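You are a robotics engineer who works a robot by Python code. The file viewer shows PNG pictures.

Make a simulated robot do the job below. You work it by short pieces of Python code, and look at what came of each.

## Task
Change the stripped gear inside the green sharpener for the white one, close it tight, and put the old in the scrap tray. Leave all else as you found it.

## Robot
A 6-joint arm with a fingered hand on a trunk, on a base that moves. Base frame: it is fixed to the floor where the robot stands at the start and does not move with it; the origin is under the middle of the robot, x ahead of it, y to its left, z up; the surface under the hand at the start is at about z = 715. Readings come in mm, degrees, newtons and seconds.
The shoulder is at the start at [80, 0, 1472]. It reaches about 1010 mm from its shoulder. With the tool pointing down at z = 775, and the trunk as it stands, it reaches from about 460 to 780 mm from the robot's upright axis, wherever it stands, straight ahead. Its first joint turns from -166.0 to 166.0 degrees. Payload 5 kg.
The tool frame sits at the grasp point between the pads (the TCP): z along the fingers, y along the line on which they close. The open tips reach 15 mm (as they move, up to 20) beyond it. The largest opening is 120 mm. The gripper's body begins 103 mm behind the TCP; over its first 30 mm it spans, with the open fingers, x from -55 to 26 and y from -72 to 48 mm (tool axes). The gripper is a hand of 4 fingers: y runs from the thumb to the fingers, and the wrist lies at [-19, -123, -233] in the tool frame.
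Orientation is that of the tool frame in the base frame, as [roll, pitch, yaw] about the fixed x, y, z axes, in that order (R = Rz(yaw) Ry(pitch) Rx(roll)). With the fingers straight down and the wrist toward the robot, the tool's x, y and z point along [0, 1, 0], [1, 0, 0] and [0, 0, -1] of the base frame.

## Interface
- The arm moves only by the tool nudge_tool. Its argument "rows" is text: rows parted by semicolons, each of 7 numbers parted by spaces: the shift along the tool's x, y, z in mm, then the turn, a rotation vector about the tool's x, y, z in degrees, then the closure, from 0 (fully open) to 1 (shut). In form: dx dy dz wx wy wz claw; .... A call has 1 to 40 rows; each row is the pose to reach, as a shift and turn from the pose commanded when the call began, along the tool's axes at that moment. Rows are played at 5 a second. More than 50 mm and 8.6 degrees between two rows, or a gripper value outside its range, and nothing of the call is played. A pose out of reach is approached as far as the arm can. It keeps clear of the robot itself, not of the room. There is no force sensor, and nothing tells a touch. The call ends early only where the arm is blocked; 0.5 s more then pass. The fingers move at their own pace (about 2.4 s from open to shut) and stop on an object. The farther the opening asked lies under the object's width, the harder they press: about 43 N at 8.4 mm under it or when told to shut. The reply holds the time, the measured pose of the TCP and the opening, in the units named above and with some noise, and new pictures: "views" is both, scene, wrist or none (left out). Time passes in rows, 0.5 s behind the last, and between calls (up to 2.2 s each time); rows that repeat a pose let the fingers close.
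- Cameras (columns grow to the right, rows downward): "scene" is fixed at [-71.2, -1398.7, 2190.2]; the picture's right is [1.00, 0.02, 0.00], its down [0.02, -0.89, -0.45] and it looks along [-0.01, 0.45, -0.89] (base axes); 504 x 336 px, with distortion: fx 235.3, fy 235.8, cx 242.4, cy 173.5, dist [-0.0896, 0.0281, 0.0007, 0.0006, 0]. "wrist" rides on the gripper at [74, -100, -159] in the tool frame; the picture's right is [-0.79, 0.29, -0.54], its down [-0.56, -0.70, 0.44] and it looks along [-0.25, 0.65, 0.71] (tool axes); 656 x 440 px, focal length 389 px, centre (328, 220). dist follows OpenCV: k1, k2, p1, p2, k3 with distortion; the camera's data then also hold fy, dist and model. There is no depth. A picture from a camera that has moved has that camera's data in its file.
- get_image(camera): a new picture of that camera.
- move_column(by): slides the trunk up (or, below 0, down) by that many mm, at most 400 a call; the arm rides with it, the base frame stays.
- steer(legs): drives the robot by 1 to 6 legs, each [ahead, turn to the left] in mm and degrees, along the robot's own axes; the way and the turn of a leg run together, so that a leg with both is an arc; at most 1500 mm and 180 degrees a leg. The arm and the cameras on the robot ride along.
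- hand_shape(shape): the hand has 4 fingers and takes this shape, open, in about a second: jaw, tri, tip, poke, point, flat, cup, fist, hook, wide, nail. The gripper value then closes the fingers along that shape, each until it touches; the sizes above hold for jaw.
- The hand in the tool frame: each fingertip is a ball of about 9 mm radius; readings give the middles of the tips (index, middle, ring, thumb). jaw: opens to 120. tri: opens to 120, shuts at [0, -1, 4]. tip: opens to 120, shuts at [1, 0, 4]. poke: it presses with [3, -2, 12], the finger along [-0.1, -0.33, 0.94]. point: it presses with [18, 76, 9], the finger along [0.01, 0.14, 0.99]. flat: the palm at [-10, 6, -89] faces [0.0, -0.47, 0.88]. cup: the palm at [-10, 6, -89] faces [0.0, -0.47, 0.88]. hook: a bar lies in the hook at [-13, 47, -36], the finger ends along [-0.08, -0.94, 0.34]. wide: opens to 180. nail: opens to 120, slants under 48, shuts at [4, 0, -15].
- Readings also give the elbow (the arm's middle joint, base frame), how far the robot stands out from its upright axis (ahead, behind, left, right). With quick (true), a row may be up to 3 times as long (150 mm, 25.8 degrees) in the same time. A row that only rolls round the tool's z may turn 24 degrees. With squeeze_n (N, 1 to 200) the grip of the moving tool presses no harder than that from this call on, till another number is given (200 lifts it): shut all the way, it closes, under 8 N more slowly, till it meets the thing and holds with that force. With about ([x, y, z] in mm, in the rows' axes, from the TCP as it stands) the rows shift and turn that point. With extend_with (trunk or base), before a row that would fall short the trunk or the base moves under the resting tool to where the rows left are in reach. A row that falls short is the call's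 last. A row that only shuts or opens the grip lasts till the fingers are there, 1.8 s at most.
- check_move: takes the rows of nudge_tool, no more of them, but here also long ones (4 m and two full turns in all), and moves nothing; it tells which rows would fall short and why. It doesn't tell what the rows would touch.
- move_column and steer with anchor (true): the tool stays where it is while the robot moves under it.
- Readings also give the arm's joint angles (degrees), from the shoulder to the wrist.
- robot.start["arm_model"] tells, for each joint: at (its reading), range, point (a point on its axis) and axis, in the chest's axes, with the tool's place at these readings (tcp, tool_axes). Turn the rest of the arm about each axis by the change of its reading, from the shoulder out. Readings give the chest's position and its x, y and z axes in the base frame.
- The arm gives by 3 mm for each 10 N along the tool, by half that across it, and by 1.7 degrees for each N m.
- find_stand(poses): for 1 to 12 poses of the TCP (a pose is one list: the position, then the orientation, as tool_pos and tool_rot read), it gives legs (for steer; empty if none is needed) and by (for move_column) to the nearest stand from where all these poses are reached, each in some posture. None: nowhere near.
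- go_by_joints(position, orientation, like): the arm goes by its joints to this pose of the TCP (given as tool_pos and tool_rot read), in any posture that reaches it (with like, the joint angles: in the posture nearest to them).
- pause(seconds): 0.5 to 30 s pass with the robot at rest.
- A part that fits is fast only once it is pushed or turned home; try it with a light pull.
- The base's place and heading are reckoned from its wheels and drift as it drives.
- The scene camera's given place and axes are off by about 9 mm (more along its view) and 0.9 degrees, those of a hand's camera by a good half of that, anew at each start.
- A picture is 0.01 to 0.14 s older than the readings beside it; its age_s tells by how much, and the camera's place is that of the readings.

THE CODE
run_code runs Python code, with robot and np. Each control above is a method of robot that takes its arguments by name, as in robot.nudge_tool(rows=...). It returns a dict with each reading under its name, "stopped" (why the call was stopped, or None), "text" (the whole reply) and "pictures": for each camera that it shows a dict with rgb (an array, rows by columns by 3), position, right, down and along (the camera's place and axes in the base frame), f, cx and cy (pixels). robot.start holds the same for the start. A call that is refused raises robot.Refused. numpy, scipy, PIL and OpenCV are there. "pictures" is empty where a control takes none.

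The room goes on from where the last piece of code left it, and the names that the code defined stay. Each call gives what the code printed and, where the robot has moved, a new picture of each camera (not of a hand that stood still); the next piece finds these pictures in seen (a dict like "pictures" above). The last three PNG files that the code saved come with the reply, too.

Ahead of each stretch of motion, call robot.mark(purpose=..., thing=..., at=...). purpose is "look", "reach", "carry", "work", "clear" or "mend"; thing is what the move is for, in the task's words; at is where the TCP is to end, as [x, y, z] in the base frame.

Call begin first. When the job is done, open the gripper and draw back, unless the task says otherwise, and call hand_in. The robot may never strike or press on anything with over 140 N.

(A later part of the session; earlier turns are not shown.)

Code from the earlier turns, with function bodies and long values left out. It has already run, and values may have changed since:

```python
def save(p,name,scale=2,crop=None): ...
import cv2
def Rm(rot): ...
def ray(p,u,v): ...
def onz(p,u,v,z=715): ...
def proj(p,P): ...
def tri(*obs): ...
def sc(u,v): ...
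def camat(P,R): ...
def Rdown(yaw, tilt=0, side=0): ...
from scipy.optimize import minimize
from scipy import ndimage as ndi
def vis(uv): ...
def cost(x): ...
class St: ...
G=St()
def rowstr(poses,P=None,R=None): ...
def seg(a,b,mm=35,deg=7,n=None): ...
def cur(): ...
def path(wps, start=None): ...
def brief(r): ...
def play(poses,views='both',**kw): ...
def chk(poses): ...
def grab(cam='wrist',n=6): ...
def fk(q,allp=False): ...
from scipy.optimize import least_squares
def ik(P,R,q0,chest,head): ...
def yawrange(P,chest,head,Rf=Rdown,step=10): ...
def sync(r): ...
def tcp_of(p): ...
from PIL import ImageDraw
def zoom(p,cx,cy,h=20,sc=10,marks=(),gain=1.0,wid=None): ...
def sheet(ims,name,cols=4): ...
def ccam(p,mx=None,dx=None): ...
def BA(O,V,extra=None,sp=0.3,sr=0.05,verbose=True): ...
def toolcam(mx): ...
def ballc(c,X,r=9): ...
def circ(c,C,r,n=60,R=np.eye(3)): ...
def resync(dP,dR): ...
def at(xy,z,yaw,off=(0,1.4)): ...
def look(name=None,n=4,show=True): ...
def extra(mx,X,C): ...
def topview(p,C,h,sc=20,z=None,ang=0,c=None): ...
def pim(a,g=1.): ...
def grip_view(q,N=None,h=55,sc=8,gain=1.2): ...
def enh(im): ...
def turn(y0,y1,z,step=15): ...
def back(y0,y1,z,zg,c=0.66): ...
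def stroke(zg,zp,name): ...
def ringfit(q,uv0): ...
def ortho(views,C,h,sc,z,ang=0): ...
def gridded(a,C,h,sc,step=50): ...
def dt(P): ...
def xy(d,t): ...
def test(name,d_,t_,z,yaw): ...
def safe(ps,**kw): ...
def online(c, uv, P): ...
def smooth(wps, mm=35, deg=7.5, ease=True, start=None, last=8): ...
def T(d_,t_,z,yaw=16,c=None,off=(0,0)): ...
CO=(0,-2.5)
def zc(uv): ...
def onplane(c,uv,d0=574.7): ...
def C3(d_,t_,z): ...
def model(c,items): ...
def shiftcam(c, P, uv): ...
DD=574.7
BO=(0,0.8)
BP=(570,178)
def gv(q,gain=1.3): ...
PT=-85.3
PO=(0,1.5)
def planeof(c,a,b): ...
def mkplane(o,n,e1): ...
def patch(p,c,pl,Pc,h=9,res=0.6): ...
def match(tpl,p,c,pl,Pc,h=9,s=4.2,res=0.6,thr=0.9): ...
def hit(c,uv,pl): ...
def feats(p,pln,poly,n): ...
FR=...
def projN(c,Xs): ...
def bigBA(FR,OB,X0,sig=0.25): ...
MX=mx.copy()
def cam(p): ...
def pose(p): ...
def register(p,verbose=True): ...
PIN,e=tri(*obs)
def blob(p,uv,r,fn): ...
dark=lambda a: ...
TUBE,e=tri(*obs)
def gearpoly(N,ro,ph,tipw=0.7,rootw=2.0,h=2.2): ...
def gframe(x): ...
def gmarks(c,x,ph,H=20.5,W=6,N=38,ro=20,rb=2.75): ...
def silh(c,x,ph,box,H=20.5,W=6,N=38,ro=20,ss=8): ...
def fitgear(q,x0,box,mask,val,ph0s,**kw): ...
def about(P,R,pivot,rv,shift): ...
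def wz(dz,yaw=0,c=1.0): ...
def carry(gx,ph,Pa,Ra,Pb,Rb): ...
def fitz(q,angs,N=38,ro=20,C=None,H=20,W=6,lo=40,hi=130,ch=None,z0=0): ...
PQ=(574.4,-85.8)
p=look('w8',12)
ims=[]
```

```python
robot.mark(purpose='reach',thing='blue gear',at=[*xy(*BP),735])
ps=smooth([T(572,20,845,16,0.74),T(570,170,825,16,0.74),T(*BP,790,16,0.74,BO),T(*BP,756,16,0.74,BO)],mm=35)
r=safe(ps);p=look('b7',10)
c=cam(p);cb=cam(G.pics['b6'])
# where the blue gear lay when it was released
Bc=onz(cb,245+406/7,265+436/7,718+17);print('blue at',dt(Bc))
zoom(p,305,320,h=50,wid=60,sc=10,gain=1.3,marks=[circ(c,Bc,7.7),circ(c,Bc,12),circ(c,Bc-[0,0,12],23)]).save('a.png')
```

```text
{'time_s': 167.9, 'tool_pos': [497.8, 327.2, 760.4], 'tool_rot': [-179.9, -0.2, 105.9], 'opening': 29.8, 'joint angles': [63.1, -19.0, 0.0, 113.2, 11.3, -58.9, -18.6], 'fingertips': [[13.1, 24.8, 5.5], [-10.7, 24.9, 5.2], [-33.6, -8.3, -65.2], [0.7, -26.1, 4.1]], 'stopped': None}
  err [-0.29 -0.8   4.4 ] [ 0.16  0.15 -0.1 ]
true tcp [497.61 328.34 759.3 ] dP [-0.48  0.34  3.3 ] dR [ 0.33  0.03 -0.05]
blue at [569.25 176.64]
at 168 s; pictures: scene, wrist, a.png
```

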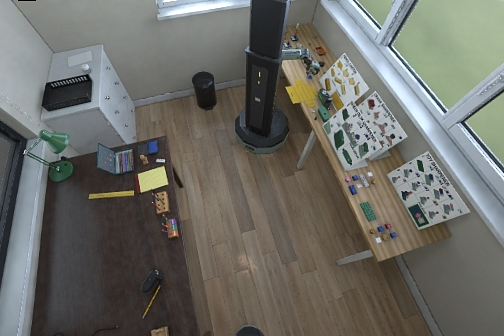

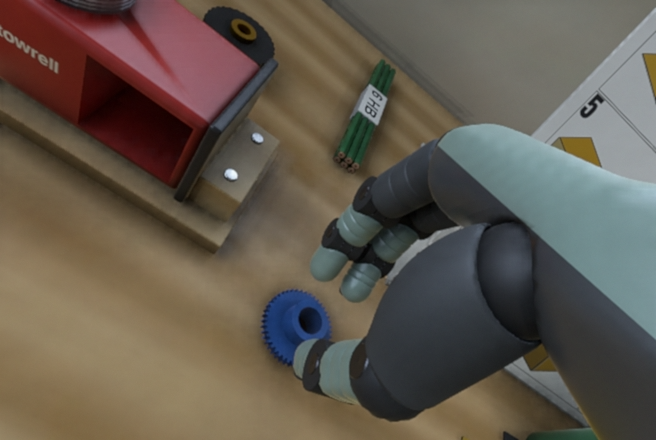

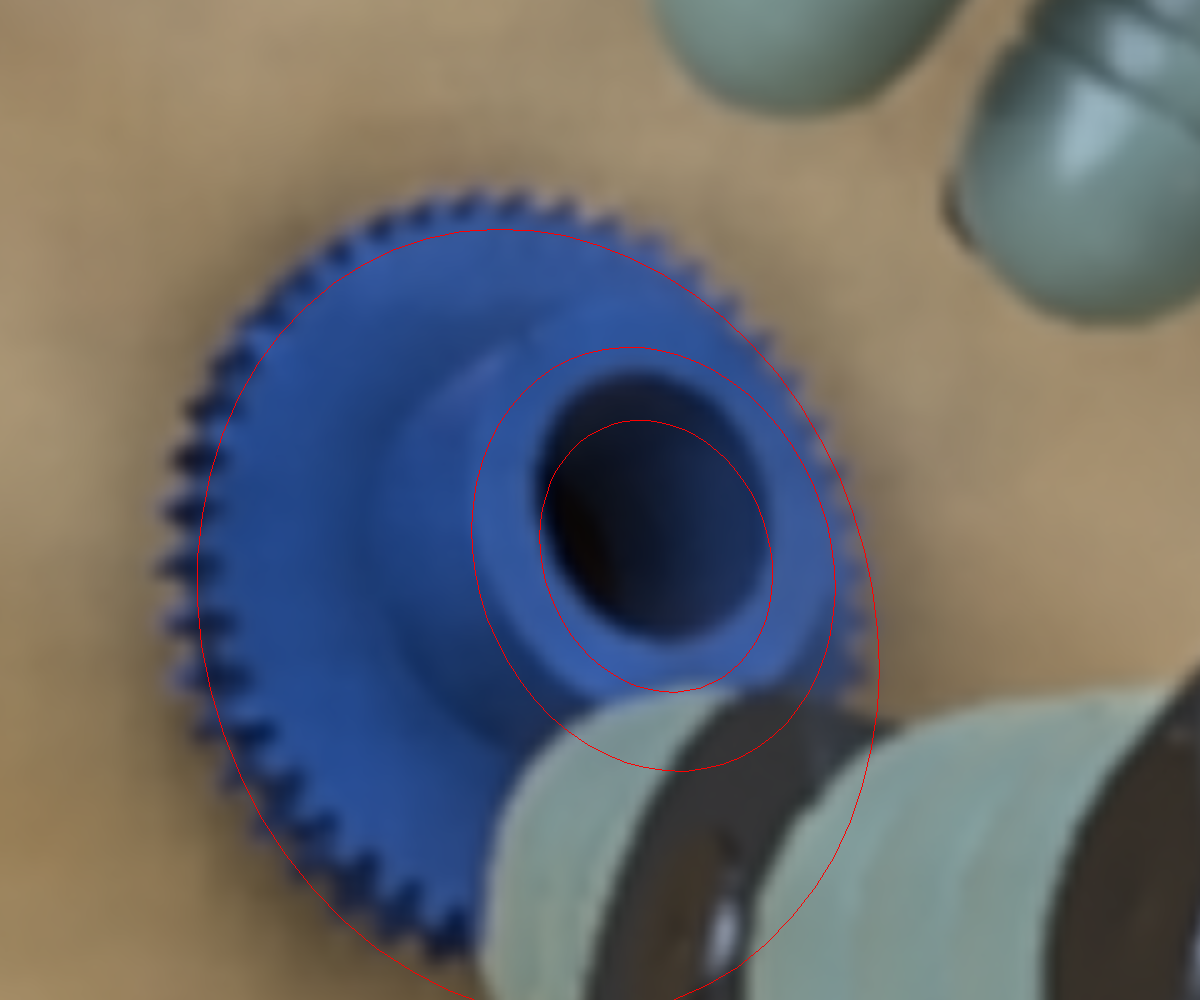

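```python
def track(frames,ref,poly,n=60):
    mk=np.zeros((440,656),np.uint8);cv2.fillPoly(mk,[np.array(poly)],255)
    gr=lambda q:cv2.cvtColor(q['rgb'],cv2.COLOR_RGB2GRAY)
    g0=gr(frames[ref]);pts=cv2.goodFeaturesToTrack(g0,n,0.02,10,mask=mk,blockSize=5)
    OB={ref:{i:pt[0]+.5 for i,pt in enumerate(pts)}}
    for k,q in frames.items():
        if k==ref: continue
        g1=gr(q);g1=np.clip(g1*(g0[mk>0].mean()/g1[mk>0].mean()),0,255).astype(np.uint8)
        p1,st,er=cv2.calcOpticalFlowPyrLK(g0,g1,pts,None,winSize=(13,13),maxLevel=3);p0,_,_=cv2.calcOpticalFlowPyrLK(g1,g0,p1,None,winSize=(13,13),maxLevel=3)
        OB[k]={i:p1[i,0]+.5 for i in range(len(pts)) if st[i] and np.linalg.norm(p0[i]-pts[i])<.15}
    return OB
F2={k:G.pics[k] for k in ('b4','b5','b6','b7')}
O2=track(F2,'b7',[(5,20),(420,20),(400,130),(340,180),(230,260),(5,150)])
X2={i:onz(cam(F2['b7']),*uv,760) for i,uv in O2['b7'].items()}
print({k:len(v) for k,v in O2.items()})
def smallBA(F,OB,X0):
    ks=list(F);ids=[i for i in X0 if sum(i in OB[k] for k in ks)>=3];ix={i:j for j,i in enumerate(ids)};Xp=np.array([X0[i] for i in ids]);nk=len(ks)
    ob={k:([ix[i] for i in OB[k] if i in ix],np.array([OB[k][i] for i in OB[k] if i in ix])) for k in ks}
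    def f(x):
        dx=x[:6*nk].reshape(-1,6);Xs=x[6*nk:].reshape(-1,3)
        return np.concatenate([((projN(ccam(F[k],MX,dx[j]),Xs[ob[k][0]])-ob[k][1])/.2).ravel() for j,k in enumerate(ks)]+[(dx/[.7,.7,.7,.08,.08,.08]).ravel(),((Xs-Xp)/60).ravel()])
    r=least_squares(f,np.r_[np.zeros(6*nk),Xp.ravel()],loss='soft_l1',f_scale=2,max_nfev=60)
    for j,k in enumerate(ks):
        F[k]['dx']=r.x[6*j:6*j+6];P,R=pose(F[k]);print(k,F[k]['dx'],'minus cmd',dt(P-F[k]['cmd'][0]),(P-F[k]['cmd'][0])[2].round(2))
smallBA(F2,O2,X2)
for k,uv in dict(b5=(265+(1245-770)/7,255+380/7),b6=(245+406/7,265+436/7),b7=(245+652/10,270+507/10)).items():
    print(k,[dt(onz(cam(F2[k]),*uv,z)) for z in (733,735)])
sheet([zoom(F2[k],305,320,h=50,wid=60,sc=6,gain=1.3) for k in ('b6','b7')],'a.png')
```

```text
{'b7': 40, 'b4': 37, 'b5': 25, 'b6': 36}
b4 [-0.26 -0.41 -0.31 -0.05  0.05 -0.01] minus cmd [-0.4  -0.86] 1.18
b5 [-0.07  0.04  1.19  0.06 -0.09 -0.08] minus cmd [-0.21 -0.02] 2.58
b6 [ 1.17  1.23 -0.52 -0.01 -0.01  0.05] minus cmd [0.77 0.31] 1.47
b7 [-0.67 -0.61 -0.1   0.    0.04  0.04] minus cmd [-1.18  0.06] 3.2
b5 [array([573.34, 176.1 ]), array([572.12, 177.06])]
b6 [array([571.46, 176.89]), array([570.45, 177.7 ])]
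b7 [array([571.77, 176.8 ]), array([570.69, 177.64])]
at 168 s; pictures: a.png
```

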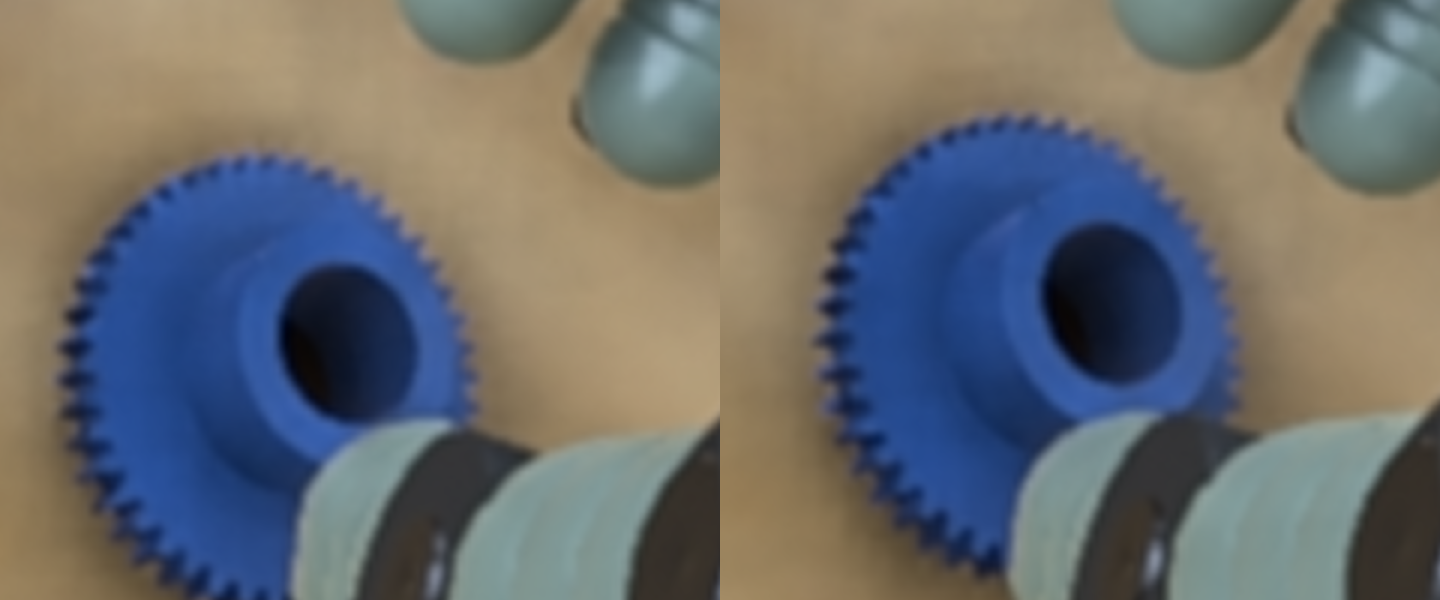

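```python
BP2=(570.8,177.8)
ps=[T(*BP2,z,16,c,BO) for z,c in ((746,0.76),(739,0.79),(736,0.83),(733,0.83),(733,1.0),(733,1.0),(733,1.0))]
r=safe(ps);p=look('b8',10)
sheet([gv(G.pics['b5']),gv(p)],'a.png')
```

```text
{'time_s': 170.0, 'tool_pos': [499.3, 327.0, 736.0], 'tool_rot': [-180.0, -0.2, 105.9], 'opening': 20.7, 'joint angles': [63.1, -18.5, 0.0, 109.0, 11.8, -55.2, -19.5], 'fingertips': [[10.7, 18.7, 4.4], [-11.2, 17.5, 3.7], [-32.4, -6.1, -76.0], [0.0, -16.1, 2.7]], 'stopped': None}
  err [ 0.39 -1.03  3.  ] [ 0.19  0.05 -0.1 ]
true tcp [498.05 328.68 735.91] dP [-0.86  0.66  2.91] dR [ 0.34  0.01 -0.05]
at 170 s; pictures: scene, wrist, a.png
```

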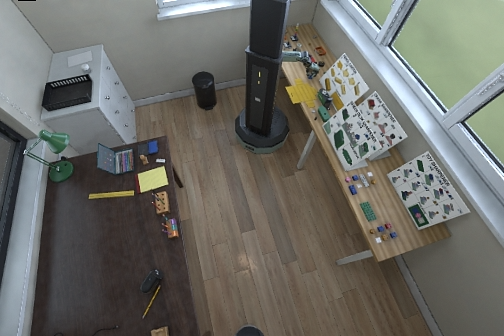

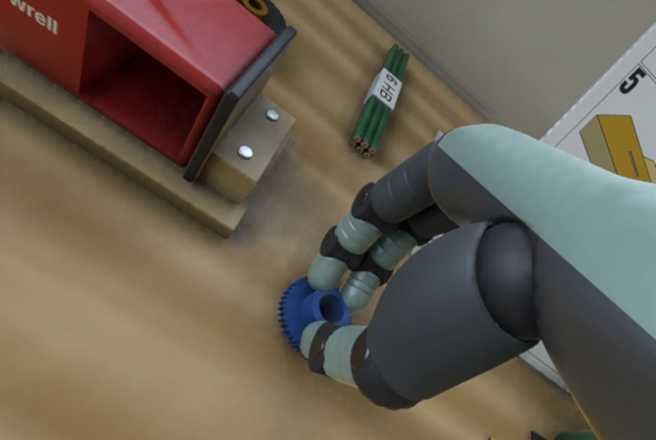

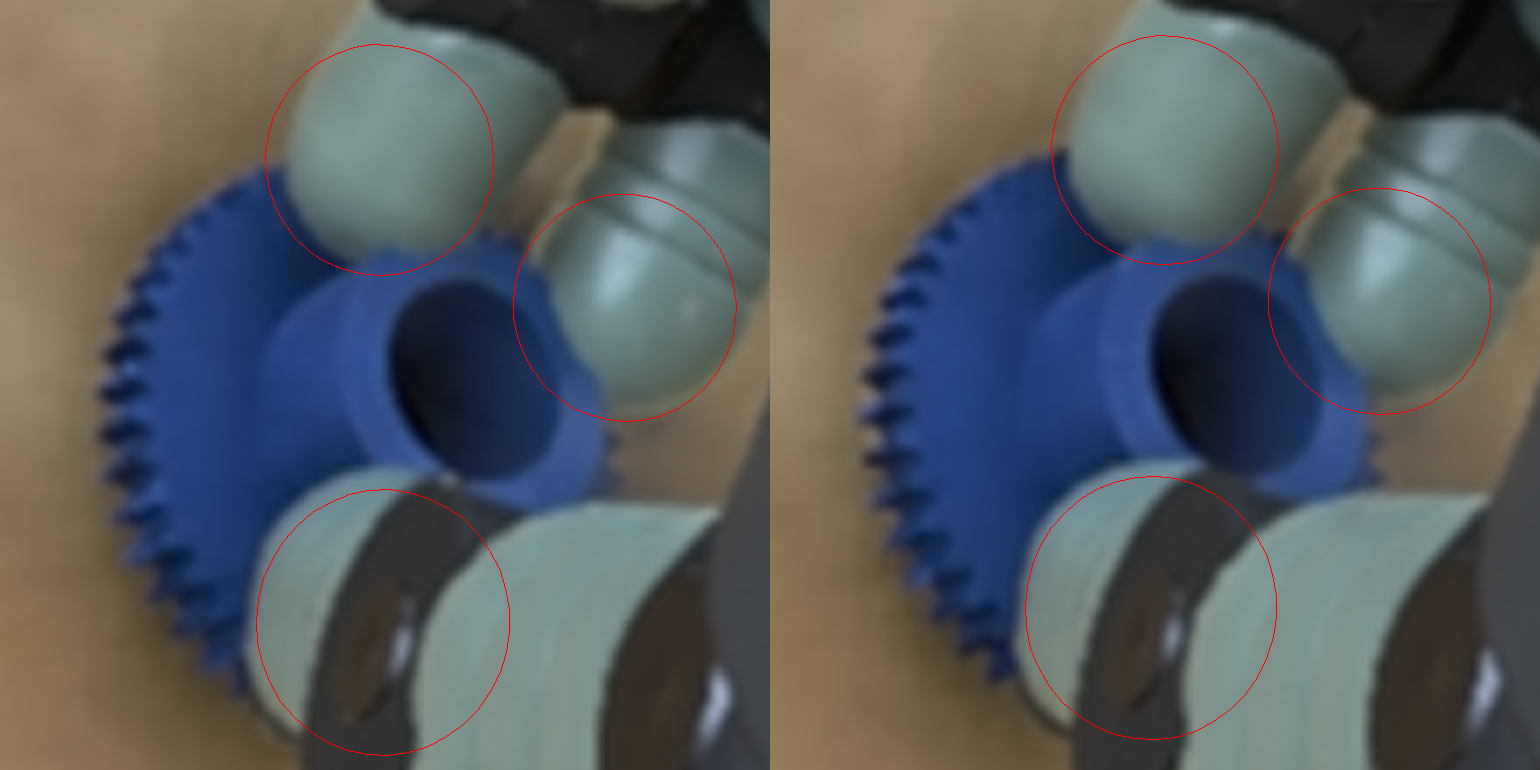

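```python
robot.mark(purpose='carry',thing='blue gear (back onto its tube)',at=[*xy(574.4,-116.1),805])
BO=(0,1.3)
ps=[T(*BP2,z,16,1.0,(0,0.8)) for z in (737,746)]
ps+=smooth([T(*BP2,825,16,1.0,BO),T(572,0,852,16,1.0,BO),T(574.6,-116,854,16,1.0,BO),T(574.6,-116,834,16,1.0,BO)],mm=32,start=ps[-1])
print([ (dt(q[0]).round().tolist(),round(q[0][2])) for q in ps])
r=safe(ps);p=look('b9',12);register(p)
zoom(p,300,315,h=55,wid=70,sc=11,gain=1.4,marks=[circ(cam(p),TUBE,7)]).save('a.png')
```

```text
[([570.0, 178.0], 737), ([570.0, 178.0], 746), ([570.0, 178.0], 762), ([570.0, 176.0], 791), ([570.0, 160.0], 816), ([570.0, 134.0], 828), ([570.0, 105.0], 836), ([570.0, 76.0], 840), ([570.0, 46.0], 844), ([571.0, 17.0], 848), ([571.0, -12.0], 851), ([572.0, -42.0], 853), ([572.0, -71.0], 853), ([573.0, -101.0], 851), ([573.0, -116.0], 842), ([573.0, -116.0], 834)]
{'time_s': 173.7, 'tool_pos': [582.6, 46.2, 833.0], 'tool_rot': [-179.7, -0.4, 106.0], 'opening': 18.0, 'joint angles': [103.3, 8.6, 0.0, 98.1, 30.1, -85.1, -52.8], 'fingertips': [[12.4, 17.8, 4.2], [-11.2, 17.5, 3.7], [-33.1, -5.1, -78.5], [0.0, -16.1, 2.7]], 'stopped': None}
  err [-0.47 -0.32 -1.  ] [0.3 0.4 0. ]
true tcp [583.46  47.82 833.15] dP [ 0.39  1.3  -0.85] dR [0.45 0.35 0.01]
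reg n 70 tcp [ 573.23 -115.48] 833.13 minus cmd [-0.07  0.52] -0.87 [0.47 0.3  0.03]
at 174 s; pictures: scene, wrist, a.png
```

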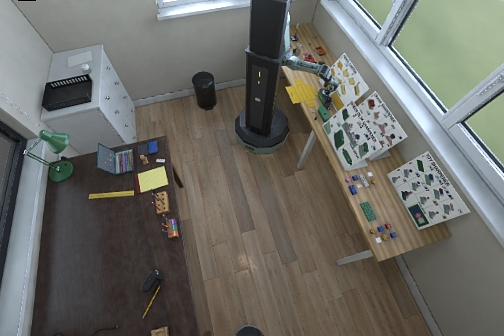

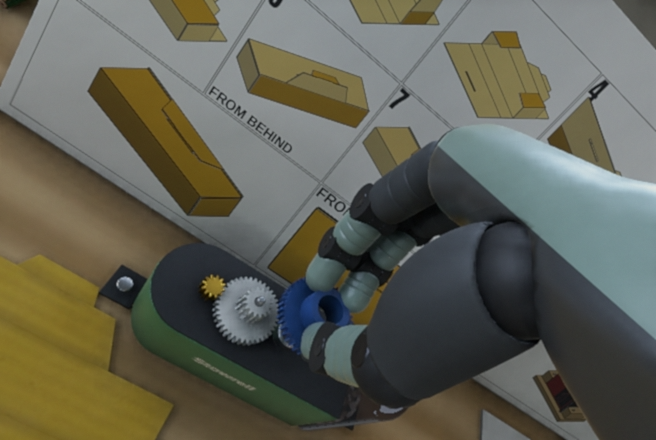

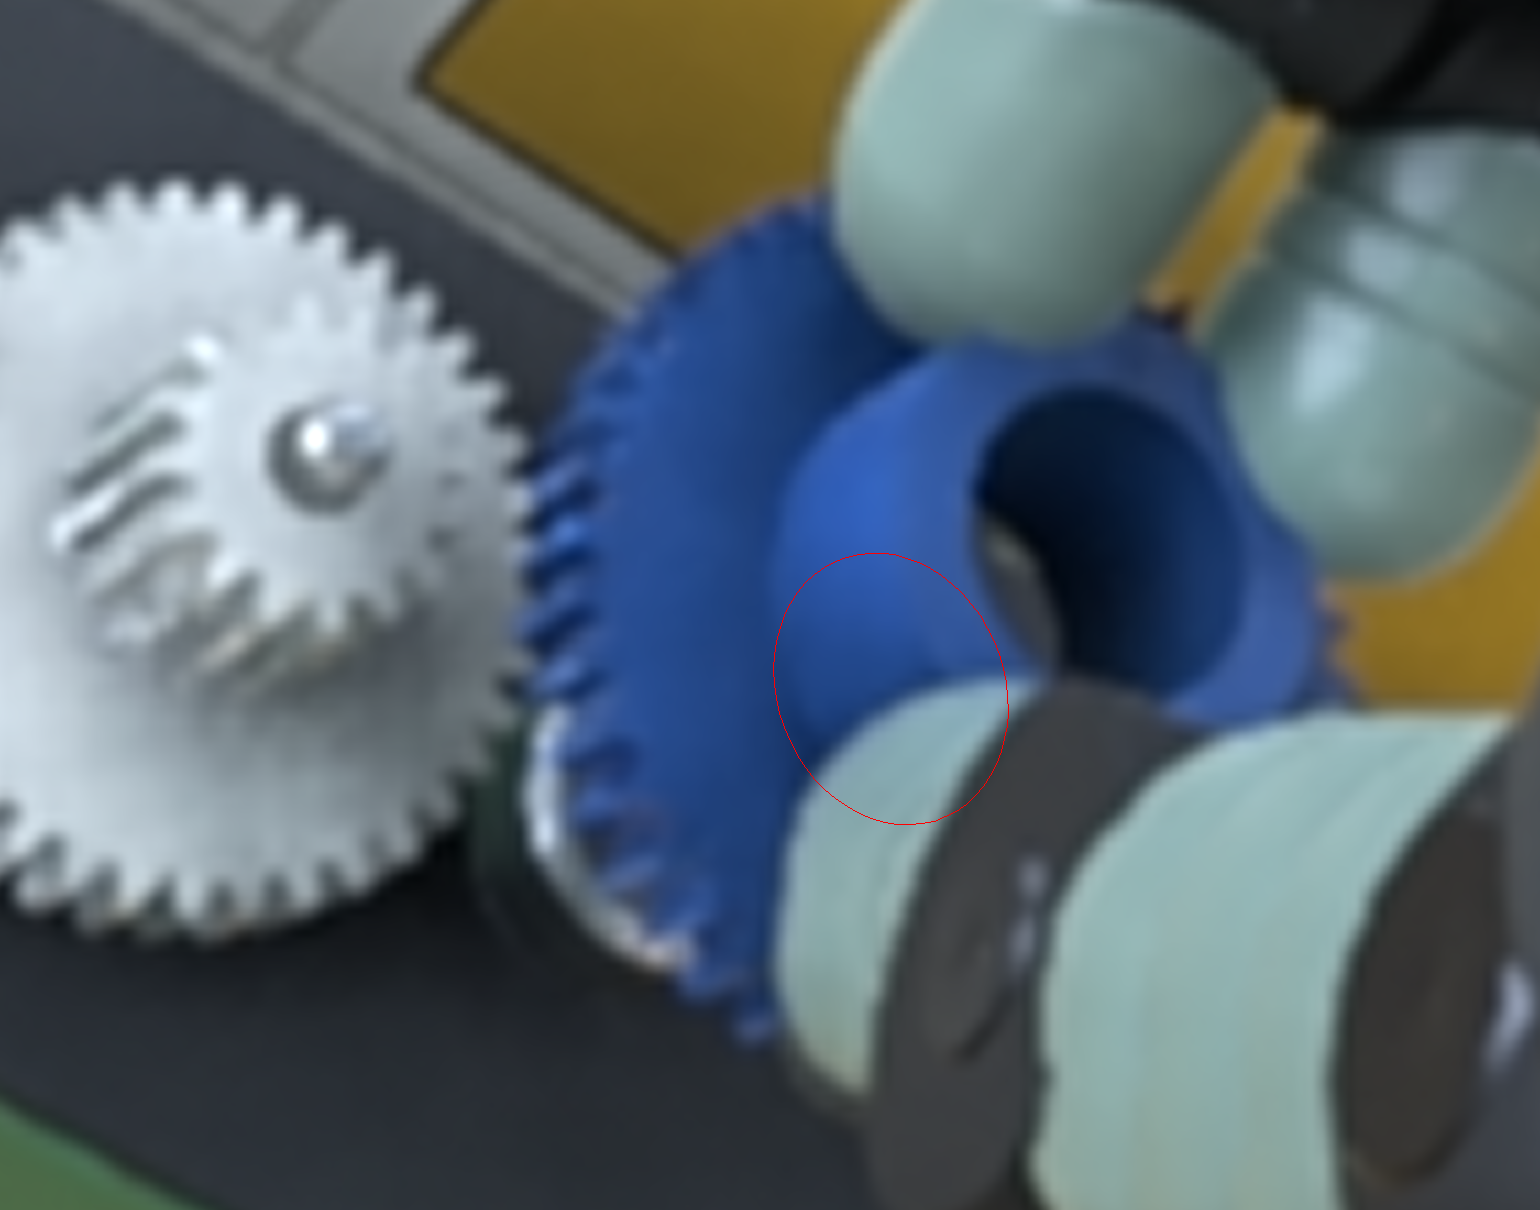

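```python
blue=lambda a:(a[...,2]-a[...,0])
def borefit(q,uv0,C0):
    # fit the bore's rim: points of steepest brightness rise going outward
    c=cam(q);g=q['rgbf'][...,2];pts=[]
    for an in np.radians(np.arange(-35,200,8)):
        rr=np.arange(7,19,.1);pr=ndi.map_coordinates(g,[uv0[1]-.5-rr*np.sin(an),uv0[0]-.5+rr*np.cos(an)],order=3);i=np.argmax(np.gradient(pr));pts.append((uv0[0]+rr[i]*np.cos(an),uv0[1]-rr[i]*np.sin(an)))
    Q_=np.array([onz(c,u,v,C0[2]) for u,v in pts])[:,:2]
    r=least_squares(lambda y:np.linalg.norm(Q_-y[:2],axis=1)-y[2],[*Q_.mean(0),7.7],loss='cauchy',f_scale=.15)
    return np.array([*r.x[:2],C0[2]]),r.x[2]
P3b,R3b=pose(FR['b3']);P9,R9=pose(G.pics['b9'])
for z in (812,813,814,815): Cb,rb=borefit(FR['b3'],(332.2,311.0),np.array([0,0,z]));print(z,dt(Cb),rb)
for k in ('b0','b1'): print(k,fitz(FR[k],[(175,235)],N=44,ro=23,C=np.array([*TUBE[:2],804.]),H=17,W=5,ch=blue,lo=15,hi=70))
```

```text
812 [ 577.27 -117.9 ] 7.900352925300064
813 [ 576.66 -117.42] 7.853774829982989
814 [ 576.05 -116.94] 7.8071928243130815
815 [ 575.45 -116.46] 7.76061147102718
b0 (array([-0.23, -0.47,  2.76]), np.float64(116.52990906952927))
b1 (array([0.47, 0.24, 4.95]), np.float64(74.20739996416386))
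at 174 s; pictures: none, as the robot has not moved
```

```python
Cb3,_=borefit(FR['b3'],(332.2,311.0),np.array([0,0,P3b[2]+0.2]));Cb9,_=borefit(G.pics['b9'],(330.9,309.8),np.array([0,0,P9[2]+0.2]))
print(dt(Cb3),dt(Cb9),R3b.T@(Cb3-P3b),R9.T@(Cb9-P9))
def fitblue(q,Cc):
    box=(270,272,315,362);g=blue(q['rgbf'])[box[1]:box[3],box[0]:box[2]]
    m0=silh(cam(q),[*Cc,0,0],0,box,H=18,W=6,N=44,ro=23);di=ndi.distance_transform_edt(m0>.5);do=ndi.distance_transform_edt(m0<=.5);yy,xx=np.mgrid[box[1]:box[3],box[0]:box[2]]
    mask=(di<2.5)&(do<3)&(xx<299)&(yy>276)&(yy<354)
    return fitgear(q,Cc,box,mask,np.clip(g,15,50),(0,3,6),H=18,W=6,N=44,ro=23)
ims=[]
for q,Cc in ((FR['b3'],Cb3),(G.pics['b9'],Cb9)):
    b=fitblue(q,Cc);o,R_=gframe([*Cc,*b.x[:2]]);print(b.x,b.fun,'bottom',dt(o+R_@[0,0,-18]),'teeth',b.x[2]+np.arange(12,15)*360/44)
    ims.append(zoom(q,310,315,h=45,wid=40,sc=10,gain=1.7,marks=gmarks(cam(q),[*Cc,*b.x[:2]],b.x[2],H=18,W=6,N=44,ro=23,rb=7.7)[::2]))
sheet(ims,'a.png');bb=b
q=G.pics['b9'];print('white wheel',fitz(q,[(5,120),(180,300)],lo=30,hi=180))
a=topview(q,C3(574.2,-86.3,PIN[2]+.3),13,30,ang=16,c=cam(q));im=pim((a-190)*2.5+170);d=ImageDraw.Draw(im);d.line([0,390,780,390],fill='red');d.line([390,0,390,780],fill='red');im.save('b.png')
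```

```text
[ 574.72 -115.89] [ 574.5  -114.59] [-0.04  1.48 -0.2 ] [ 0.9   1.26 -0.2 ]
[-4.53 -1.58  0.52] 68.62636269293148 bottom [ 574.81 -117.39] teeth [ 98.71 106.89 115.07]
[-1.93  1.02  0.72] 27.52474677089726 bottom [ 574.03 -115.08] teeth [ 98.9  107.09 115.27]
white wheel (array([0.57, 0.06, 0.96]), np.float64(499.32749886623895))
at 174 s; pictures: a.png, b.png
```

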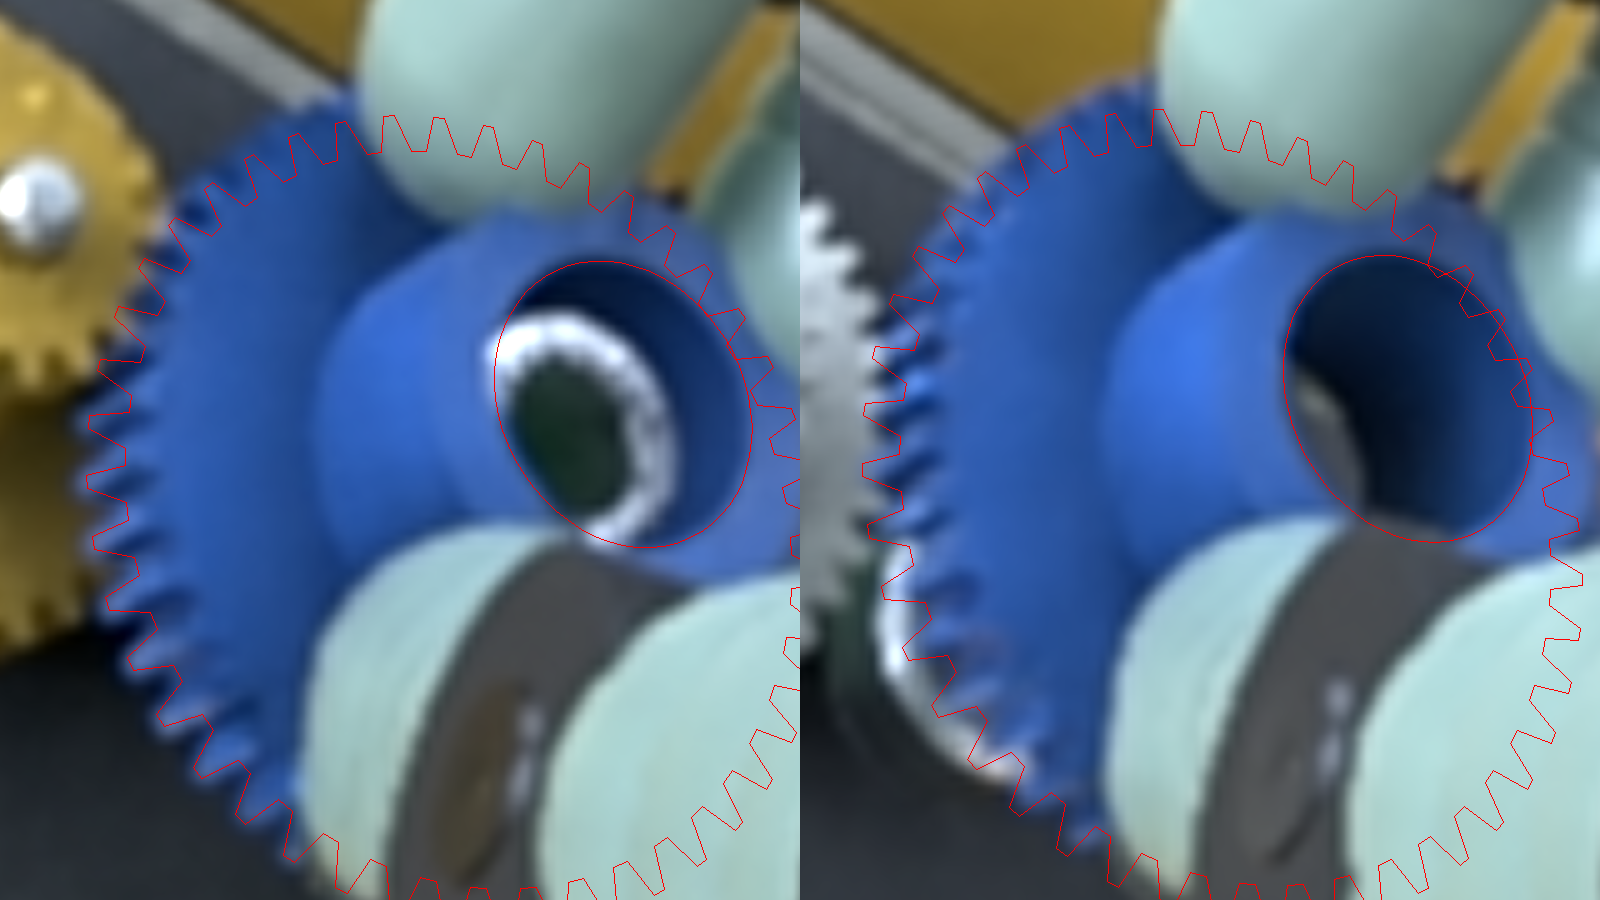

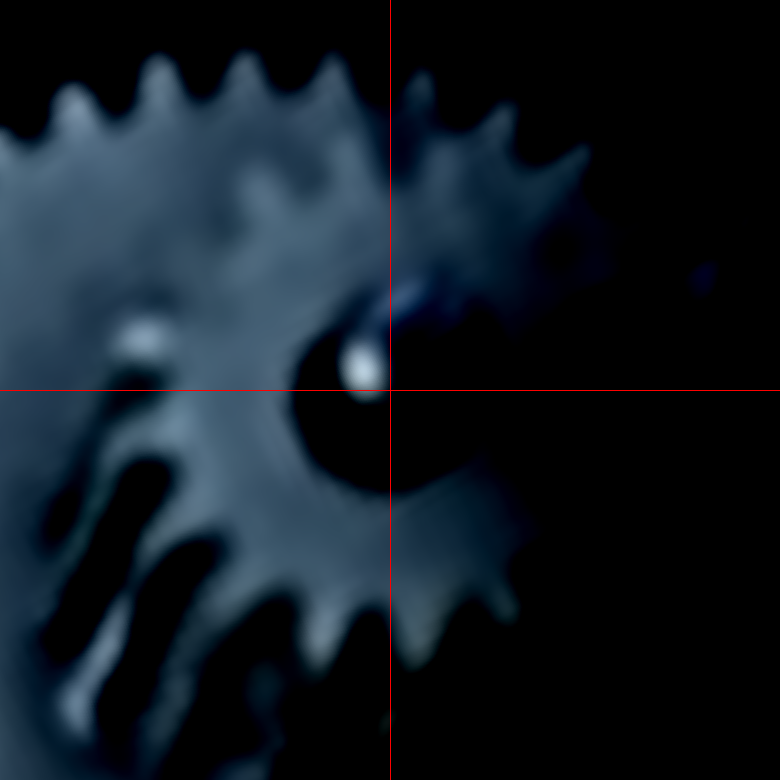

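```python
off=G.P-P9;botb=Cb9-[0,0,17.5]
WP,WR=about(G.P,G.R,botb+off,[-1.0,0,0],np.array([*xy(0.1,-1.8),0]));tgt=botb
r=safe([wz(d) for d in (2,4.5,7,10,13)]);p=look('b10',8);register(p)
sheet([gv(G.pics['b9']),gv(p)],'a.png')
```

```text
{'time_s': 175.2, 'tool_pos': [583.8, 45.2, 821.5], 'tool_rot': [-179.5, 0.4, 106.0], 'opening': 17.7, 'joint angles': [103.1, 8.1, 0.0, 96.6, 29.4, -82.9, -54.0], 'fingertips': [[12.7, 17.8, 5.1], [-11.2, 17.5, 3.7], [-33.1, -5.1, -78.5], [0.0, -16.1, 2.7]], 'stopped': None}
  err [0.14 0.08 0.48] [ 0.48  0.37 -0.  ]
true tcp [582.13  45.59 819.75] dP [-1.52  0.48 -1.27] dR [0.43 0.34 0.07]
reg n 63 tcp [ 572.7  -117.24] 820.75 minus cmd [-0.79  0.27] -0.26 [0.47 0.35 0.01]
at 175 s; pictures: scene, wrist, a.png
```

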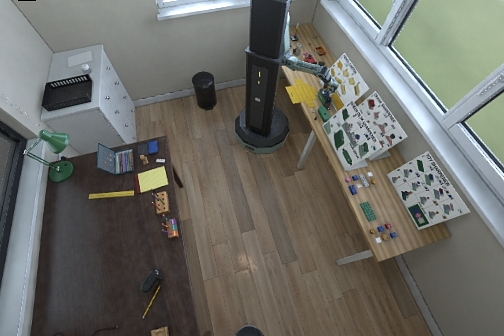

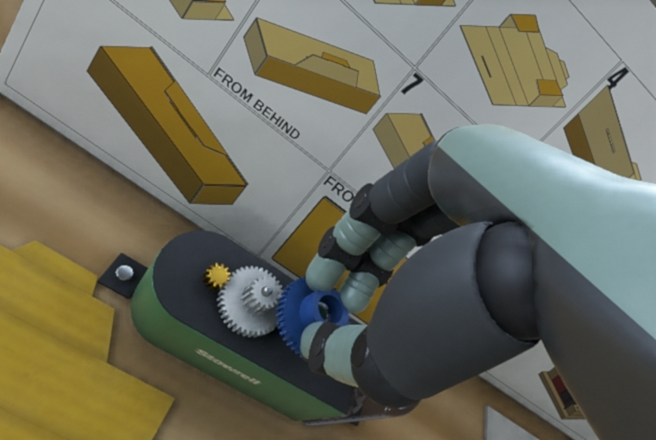

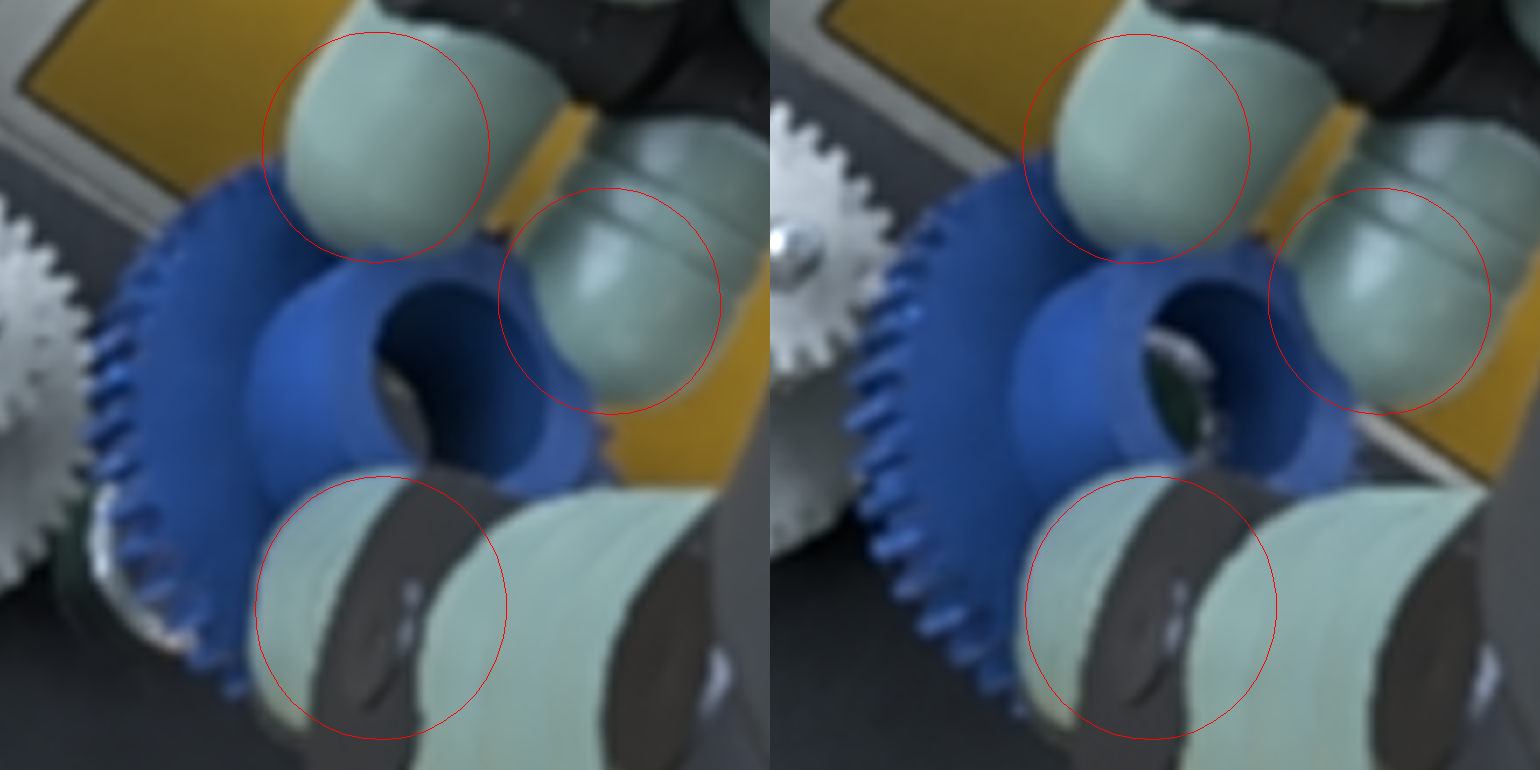

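```python
WP=WP+np.array([*xy(0.5,0.3),0])
r=safe([wz(d) for d in (15,17,19.5,22.5,25.5,28,30.5)]);p=look('b11',8);register(p)
sheet([zoom(q,310,305,h=50,wid=55,sc=7,gain=1.3) for q in (FR['b2'],p)],'a.png')
```

```text
{'time_s': 176.8, 'tool_pos': [583.2, 45.8, 805.8], 'tool_rot': [-179.6, 0.6, 105.9], 'opening': 17.2, 'joint angles': [103.0, 7.8, 0.0, 94.5, 29.6, -80.6, -55.2], 'fingertips': [[11.3, 17.0, 4.6], [-12.1, 17.8, 4.3], [-33.1, -5.1, -78.5], [0.0, -16.1, 2.7]], 'stopped': None}
  err [-0.86  0.26  2.28] [ 0.31  0.22 -0.1 ]
true tcp [582.38  45.58 806.99] dP [-1.68  0.03  3.47] dR [ 0.43  0.17 -0.08]
reg n 56 tcp [ 573.   -116.84] 806.07 minus cmd [-0.98  0.36] 2.55 [ 0.44  0.17 -0.02]
at 177 s; pictures: scene, wrist, a.png
```

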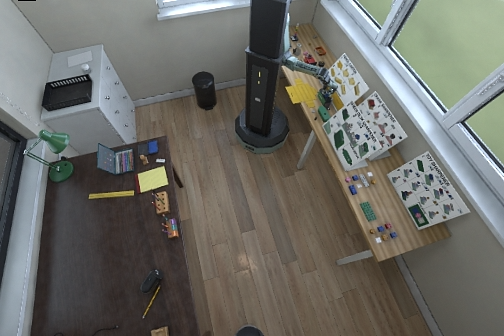

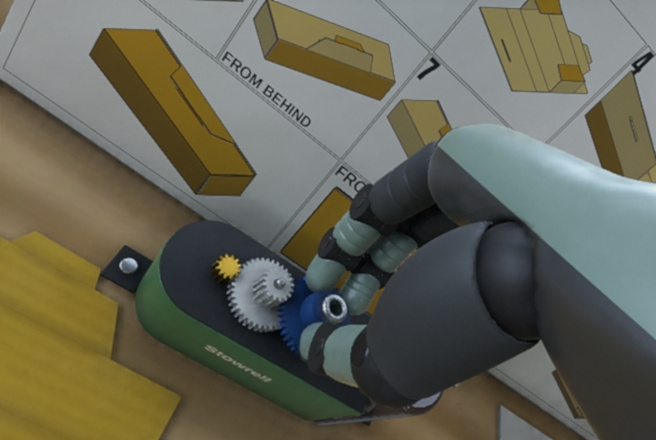

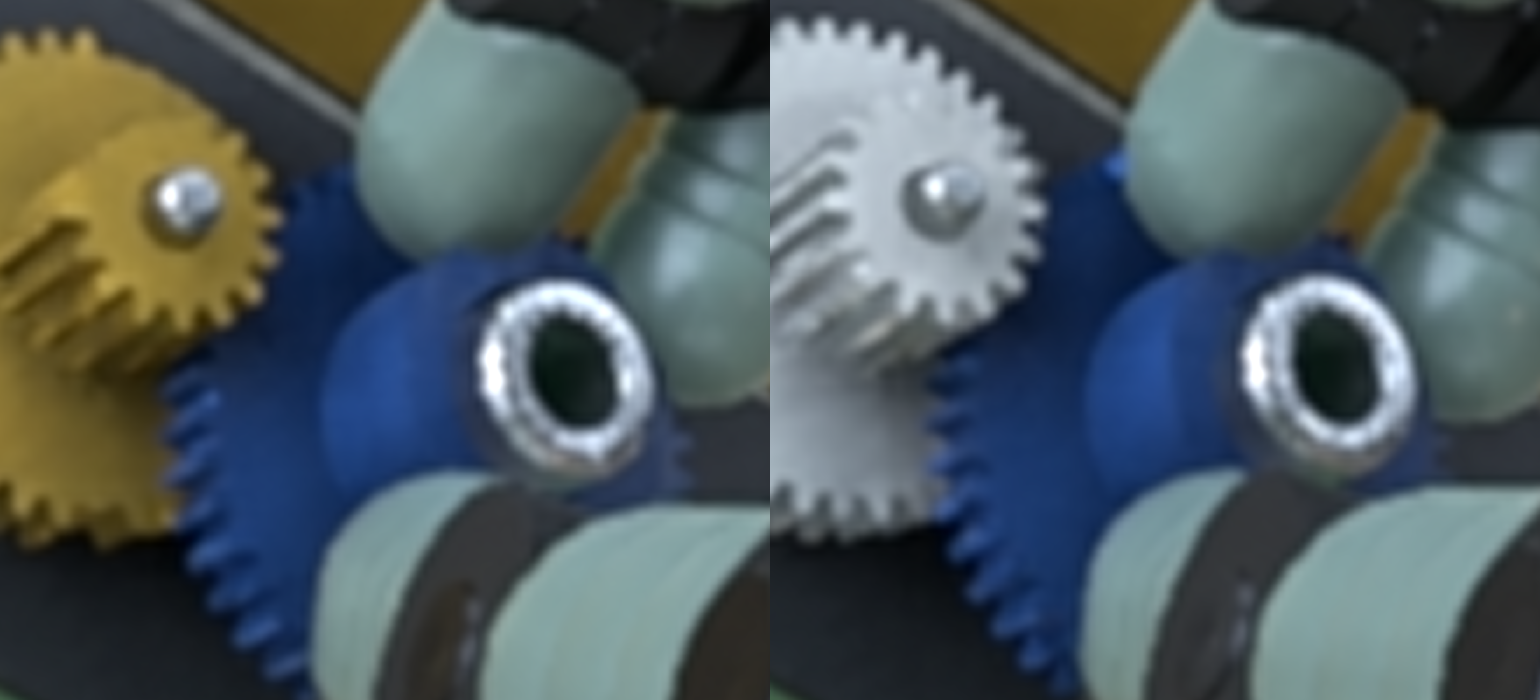

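```python
robot.mark(purpose='work',thing='blue gear (press home)',at=[*xy(574.4,-116.1),805])
r=safe([wz(33),wz(30)])
robot.mark(purpose='clear',thing='blue gear',at=[*xy(574.4,-116.1),845])
r=safe([wz(28.5,0,1.0),wz(28.5,0,0.74),wz(22,0,0.72),wz(12,0,0.70)]);p=look('b12',8);register(p)
robot.mark(purpose='reach',thing="green sharpener's cover",at=[*xy(505,-256),741])
ps=smooth([T(572,-116,856,16,0.6),T(520,-215,856,16,0.4,CO),T(505,-256,835,16,0.36,CO),T(505,-256,800,16,0.36,CO)],mm=28)
print([ (dt(q[0]).round().tolist(),round(q[0][2])) for q in ps])
r=safe(ps);p=look('c6',10);register(p)
sheet([zoom(q,135,75,h=62,wid=95,sc=4.2,gain=1.3) for q in (FR['c5'],p)]+[zoom(q,290,305,h=62,wid=95,sc=4.2,gain=1.3) for q in (FR['b0'],G.pics['b12'])],'a.png',2)
```

```text
{'time_s': 177.5, 'tool_pos': [583.5, 45.7, 805.7], 'tool_rot': [-179.6, 0.6, 105.9], 'opening': 17.0, 'joint angles': [103.0, 7.9, 0.0, 94.4, 29.7, -80.6, -55.2], 'fingertips': [[11.3, 17.0, 4.6], [-12.3, 16.3, 3.3], [-33.1, -5.1, -78.5], [0.2, -18.6, 3.4]], 'stopped': None}
  err [-0.56  0.16  1.68] [ 0.31  0.22 -0.1 ]
{'time_s': 179.5, 'tool_pos': [584.4, 45.5, 822.4], 'tool_rot': [-179.5, 0.6, 105.9], 'opening': 35.3, 'joint angles': [102.9, 8.0, 0.0, 96.9, 29.3, -82.9, -53.8], 'fingertips': [[12.0, 27.1, 5.2], [-10.5, 27.7, 4.7], [-33.4, -8.0, -65.7], [-0.1, -28.0, 2.9]], 'stopped': None}
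  err [ 0.34 -0.04  0.38] [ 0.29  0.31 -0.11]
true tcp [581.99  46.   821.86] dP [-2.07  0.46 -0.16] dR [0.4  0.25 0.07]
reg n 63 tcp [ 573.12 -116.52] 821.7 minus cmd [-0.86  0.69] -0.32 [ 0.4   0.27 -0.02]
[([573.0, -117.0], 836), ([565.0, -130.0], 852), ([554.0, -152.0], 856), ([543.0, -175.0], 856), ([532.0, -197.0], 855), ([522.0, -219.0], 851), ([513.0, -241.0], 842), ([508.0, -255.0], 824), ([507.0, -256.0], 807), ([507.0, -256.0], 800)]
{'time_s': 181.8, 'tool_pos': [560.4, -106.3, 801.4], 'tool_rot': [-179.9, -0.2, 106.0], 'opening': 76.1, 'joint angles': [117.8, 22.3, 0.0, 72.9, 34.9, -83.0, -71.1], 'fingertips': [[12.4, 46.5, 5.4], [-10.9, 46.9, 4.5], [-33.4, -8.0, -65.7], [0.0, -48.7, 4.3]], 'stopped': None}
  err [ 2.  -0.1  1.4] [0.16 0.15 0.  ]
true tcp [ 558.7  -106.08  800.04] dP [0.3  0.12 0.04] dR [0.44 0.11 0.13]
reg n 8 tcp [ 506.89 -255.97] 799.93 minus cmd [-0.61  0.03] -0.07 [ 0.48  0.17 -0.01]
at 182 s; pictures: scene, wrist, a.png
```

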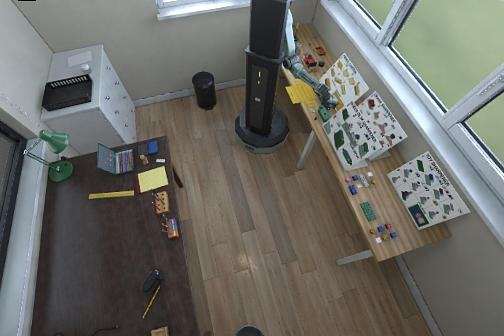

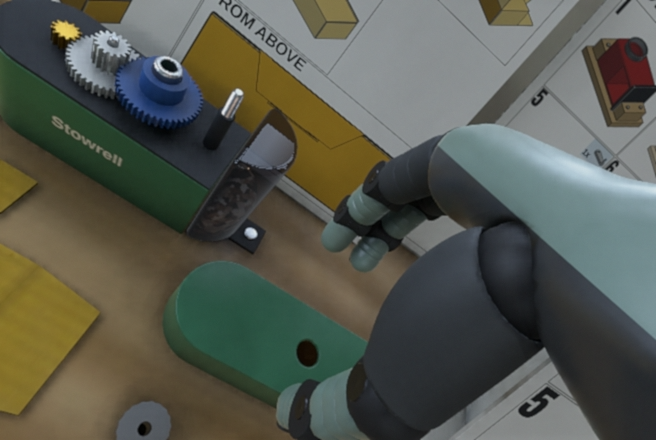

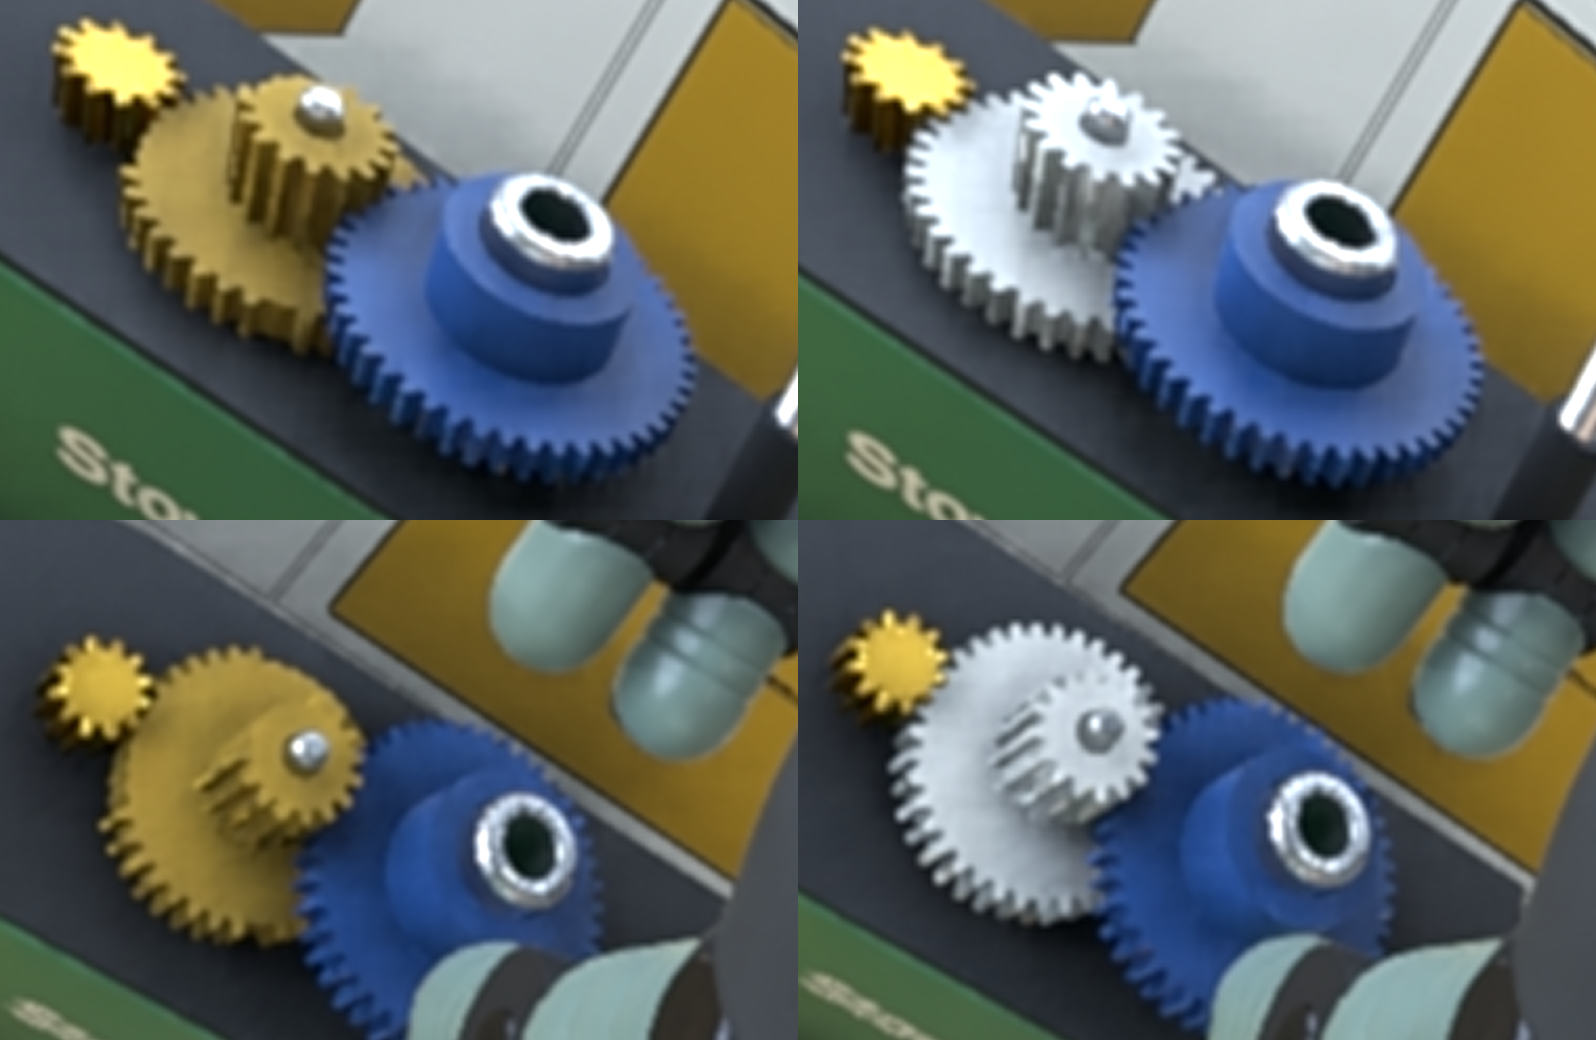

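```python
ps=[T(505,-256,z,16,c,CO) for z,c in ((780,0.36),(760,0.37),(746,0.39),(740,0.42),(740,1.0),(740,1.0),(740,1.0))]
r=safe(ps,squeeze_n=14);p=look('c7',8)
robot.mark(purpose='carry',thing="green sharpener's cover (back onto the sharpener)",at=[*xy(574.7,-98),801])
sheet([zoom(q,300,320,h=115,wid=125,sc=3.2,gain=1.3) for q in (FR['c4'],p)],'a.png')
```

```text
{'time_s': 184.5, 'tool_pos': [558.4, -107.0, 737.8], 'tool_rot': [-179.9, -0.2, 106.0], 'opening': 52.4, 'joint angles': [117.7, 23.4, 0.0, 60.8, 36.1, -74.0, -77.6], 'fingertips': [[11.1, 36.0, 4.3], [-11.2, 36.4, 4.9], [-32.5, -7.6, -71.5], [-0.1, -36.7, 3.0]], 'stopped': None}
  err [-0.  -0.8 -2.2] [0.16 0.15 0.  ]
true tcp [ 558.16 -106.05  739.3 ] dP [-0.25  0.15 -0.7 ] dR [ 0.48  0.17 -0.  ]
at 184 s; pictures: scene, wrist, a.png
```

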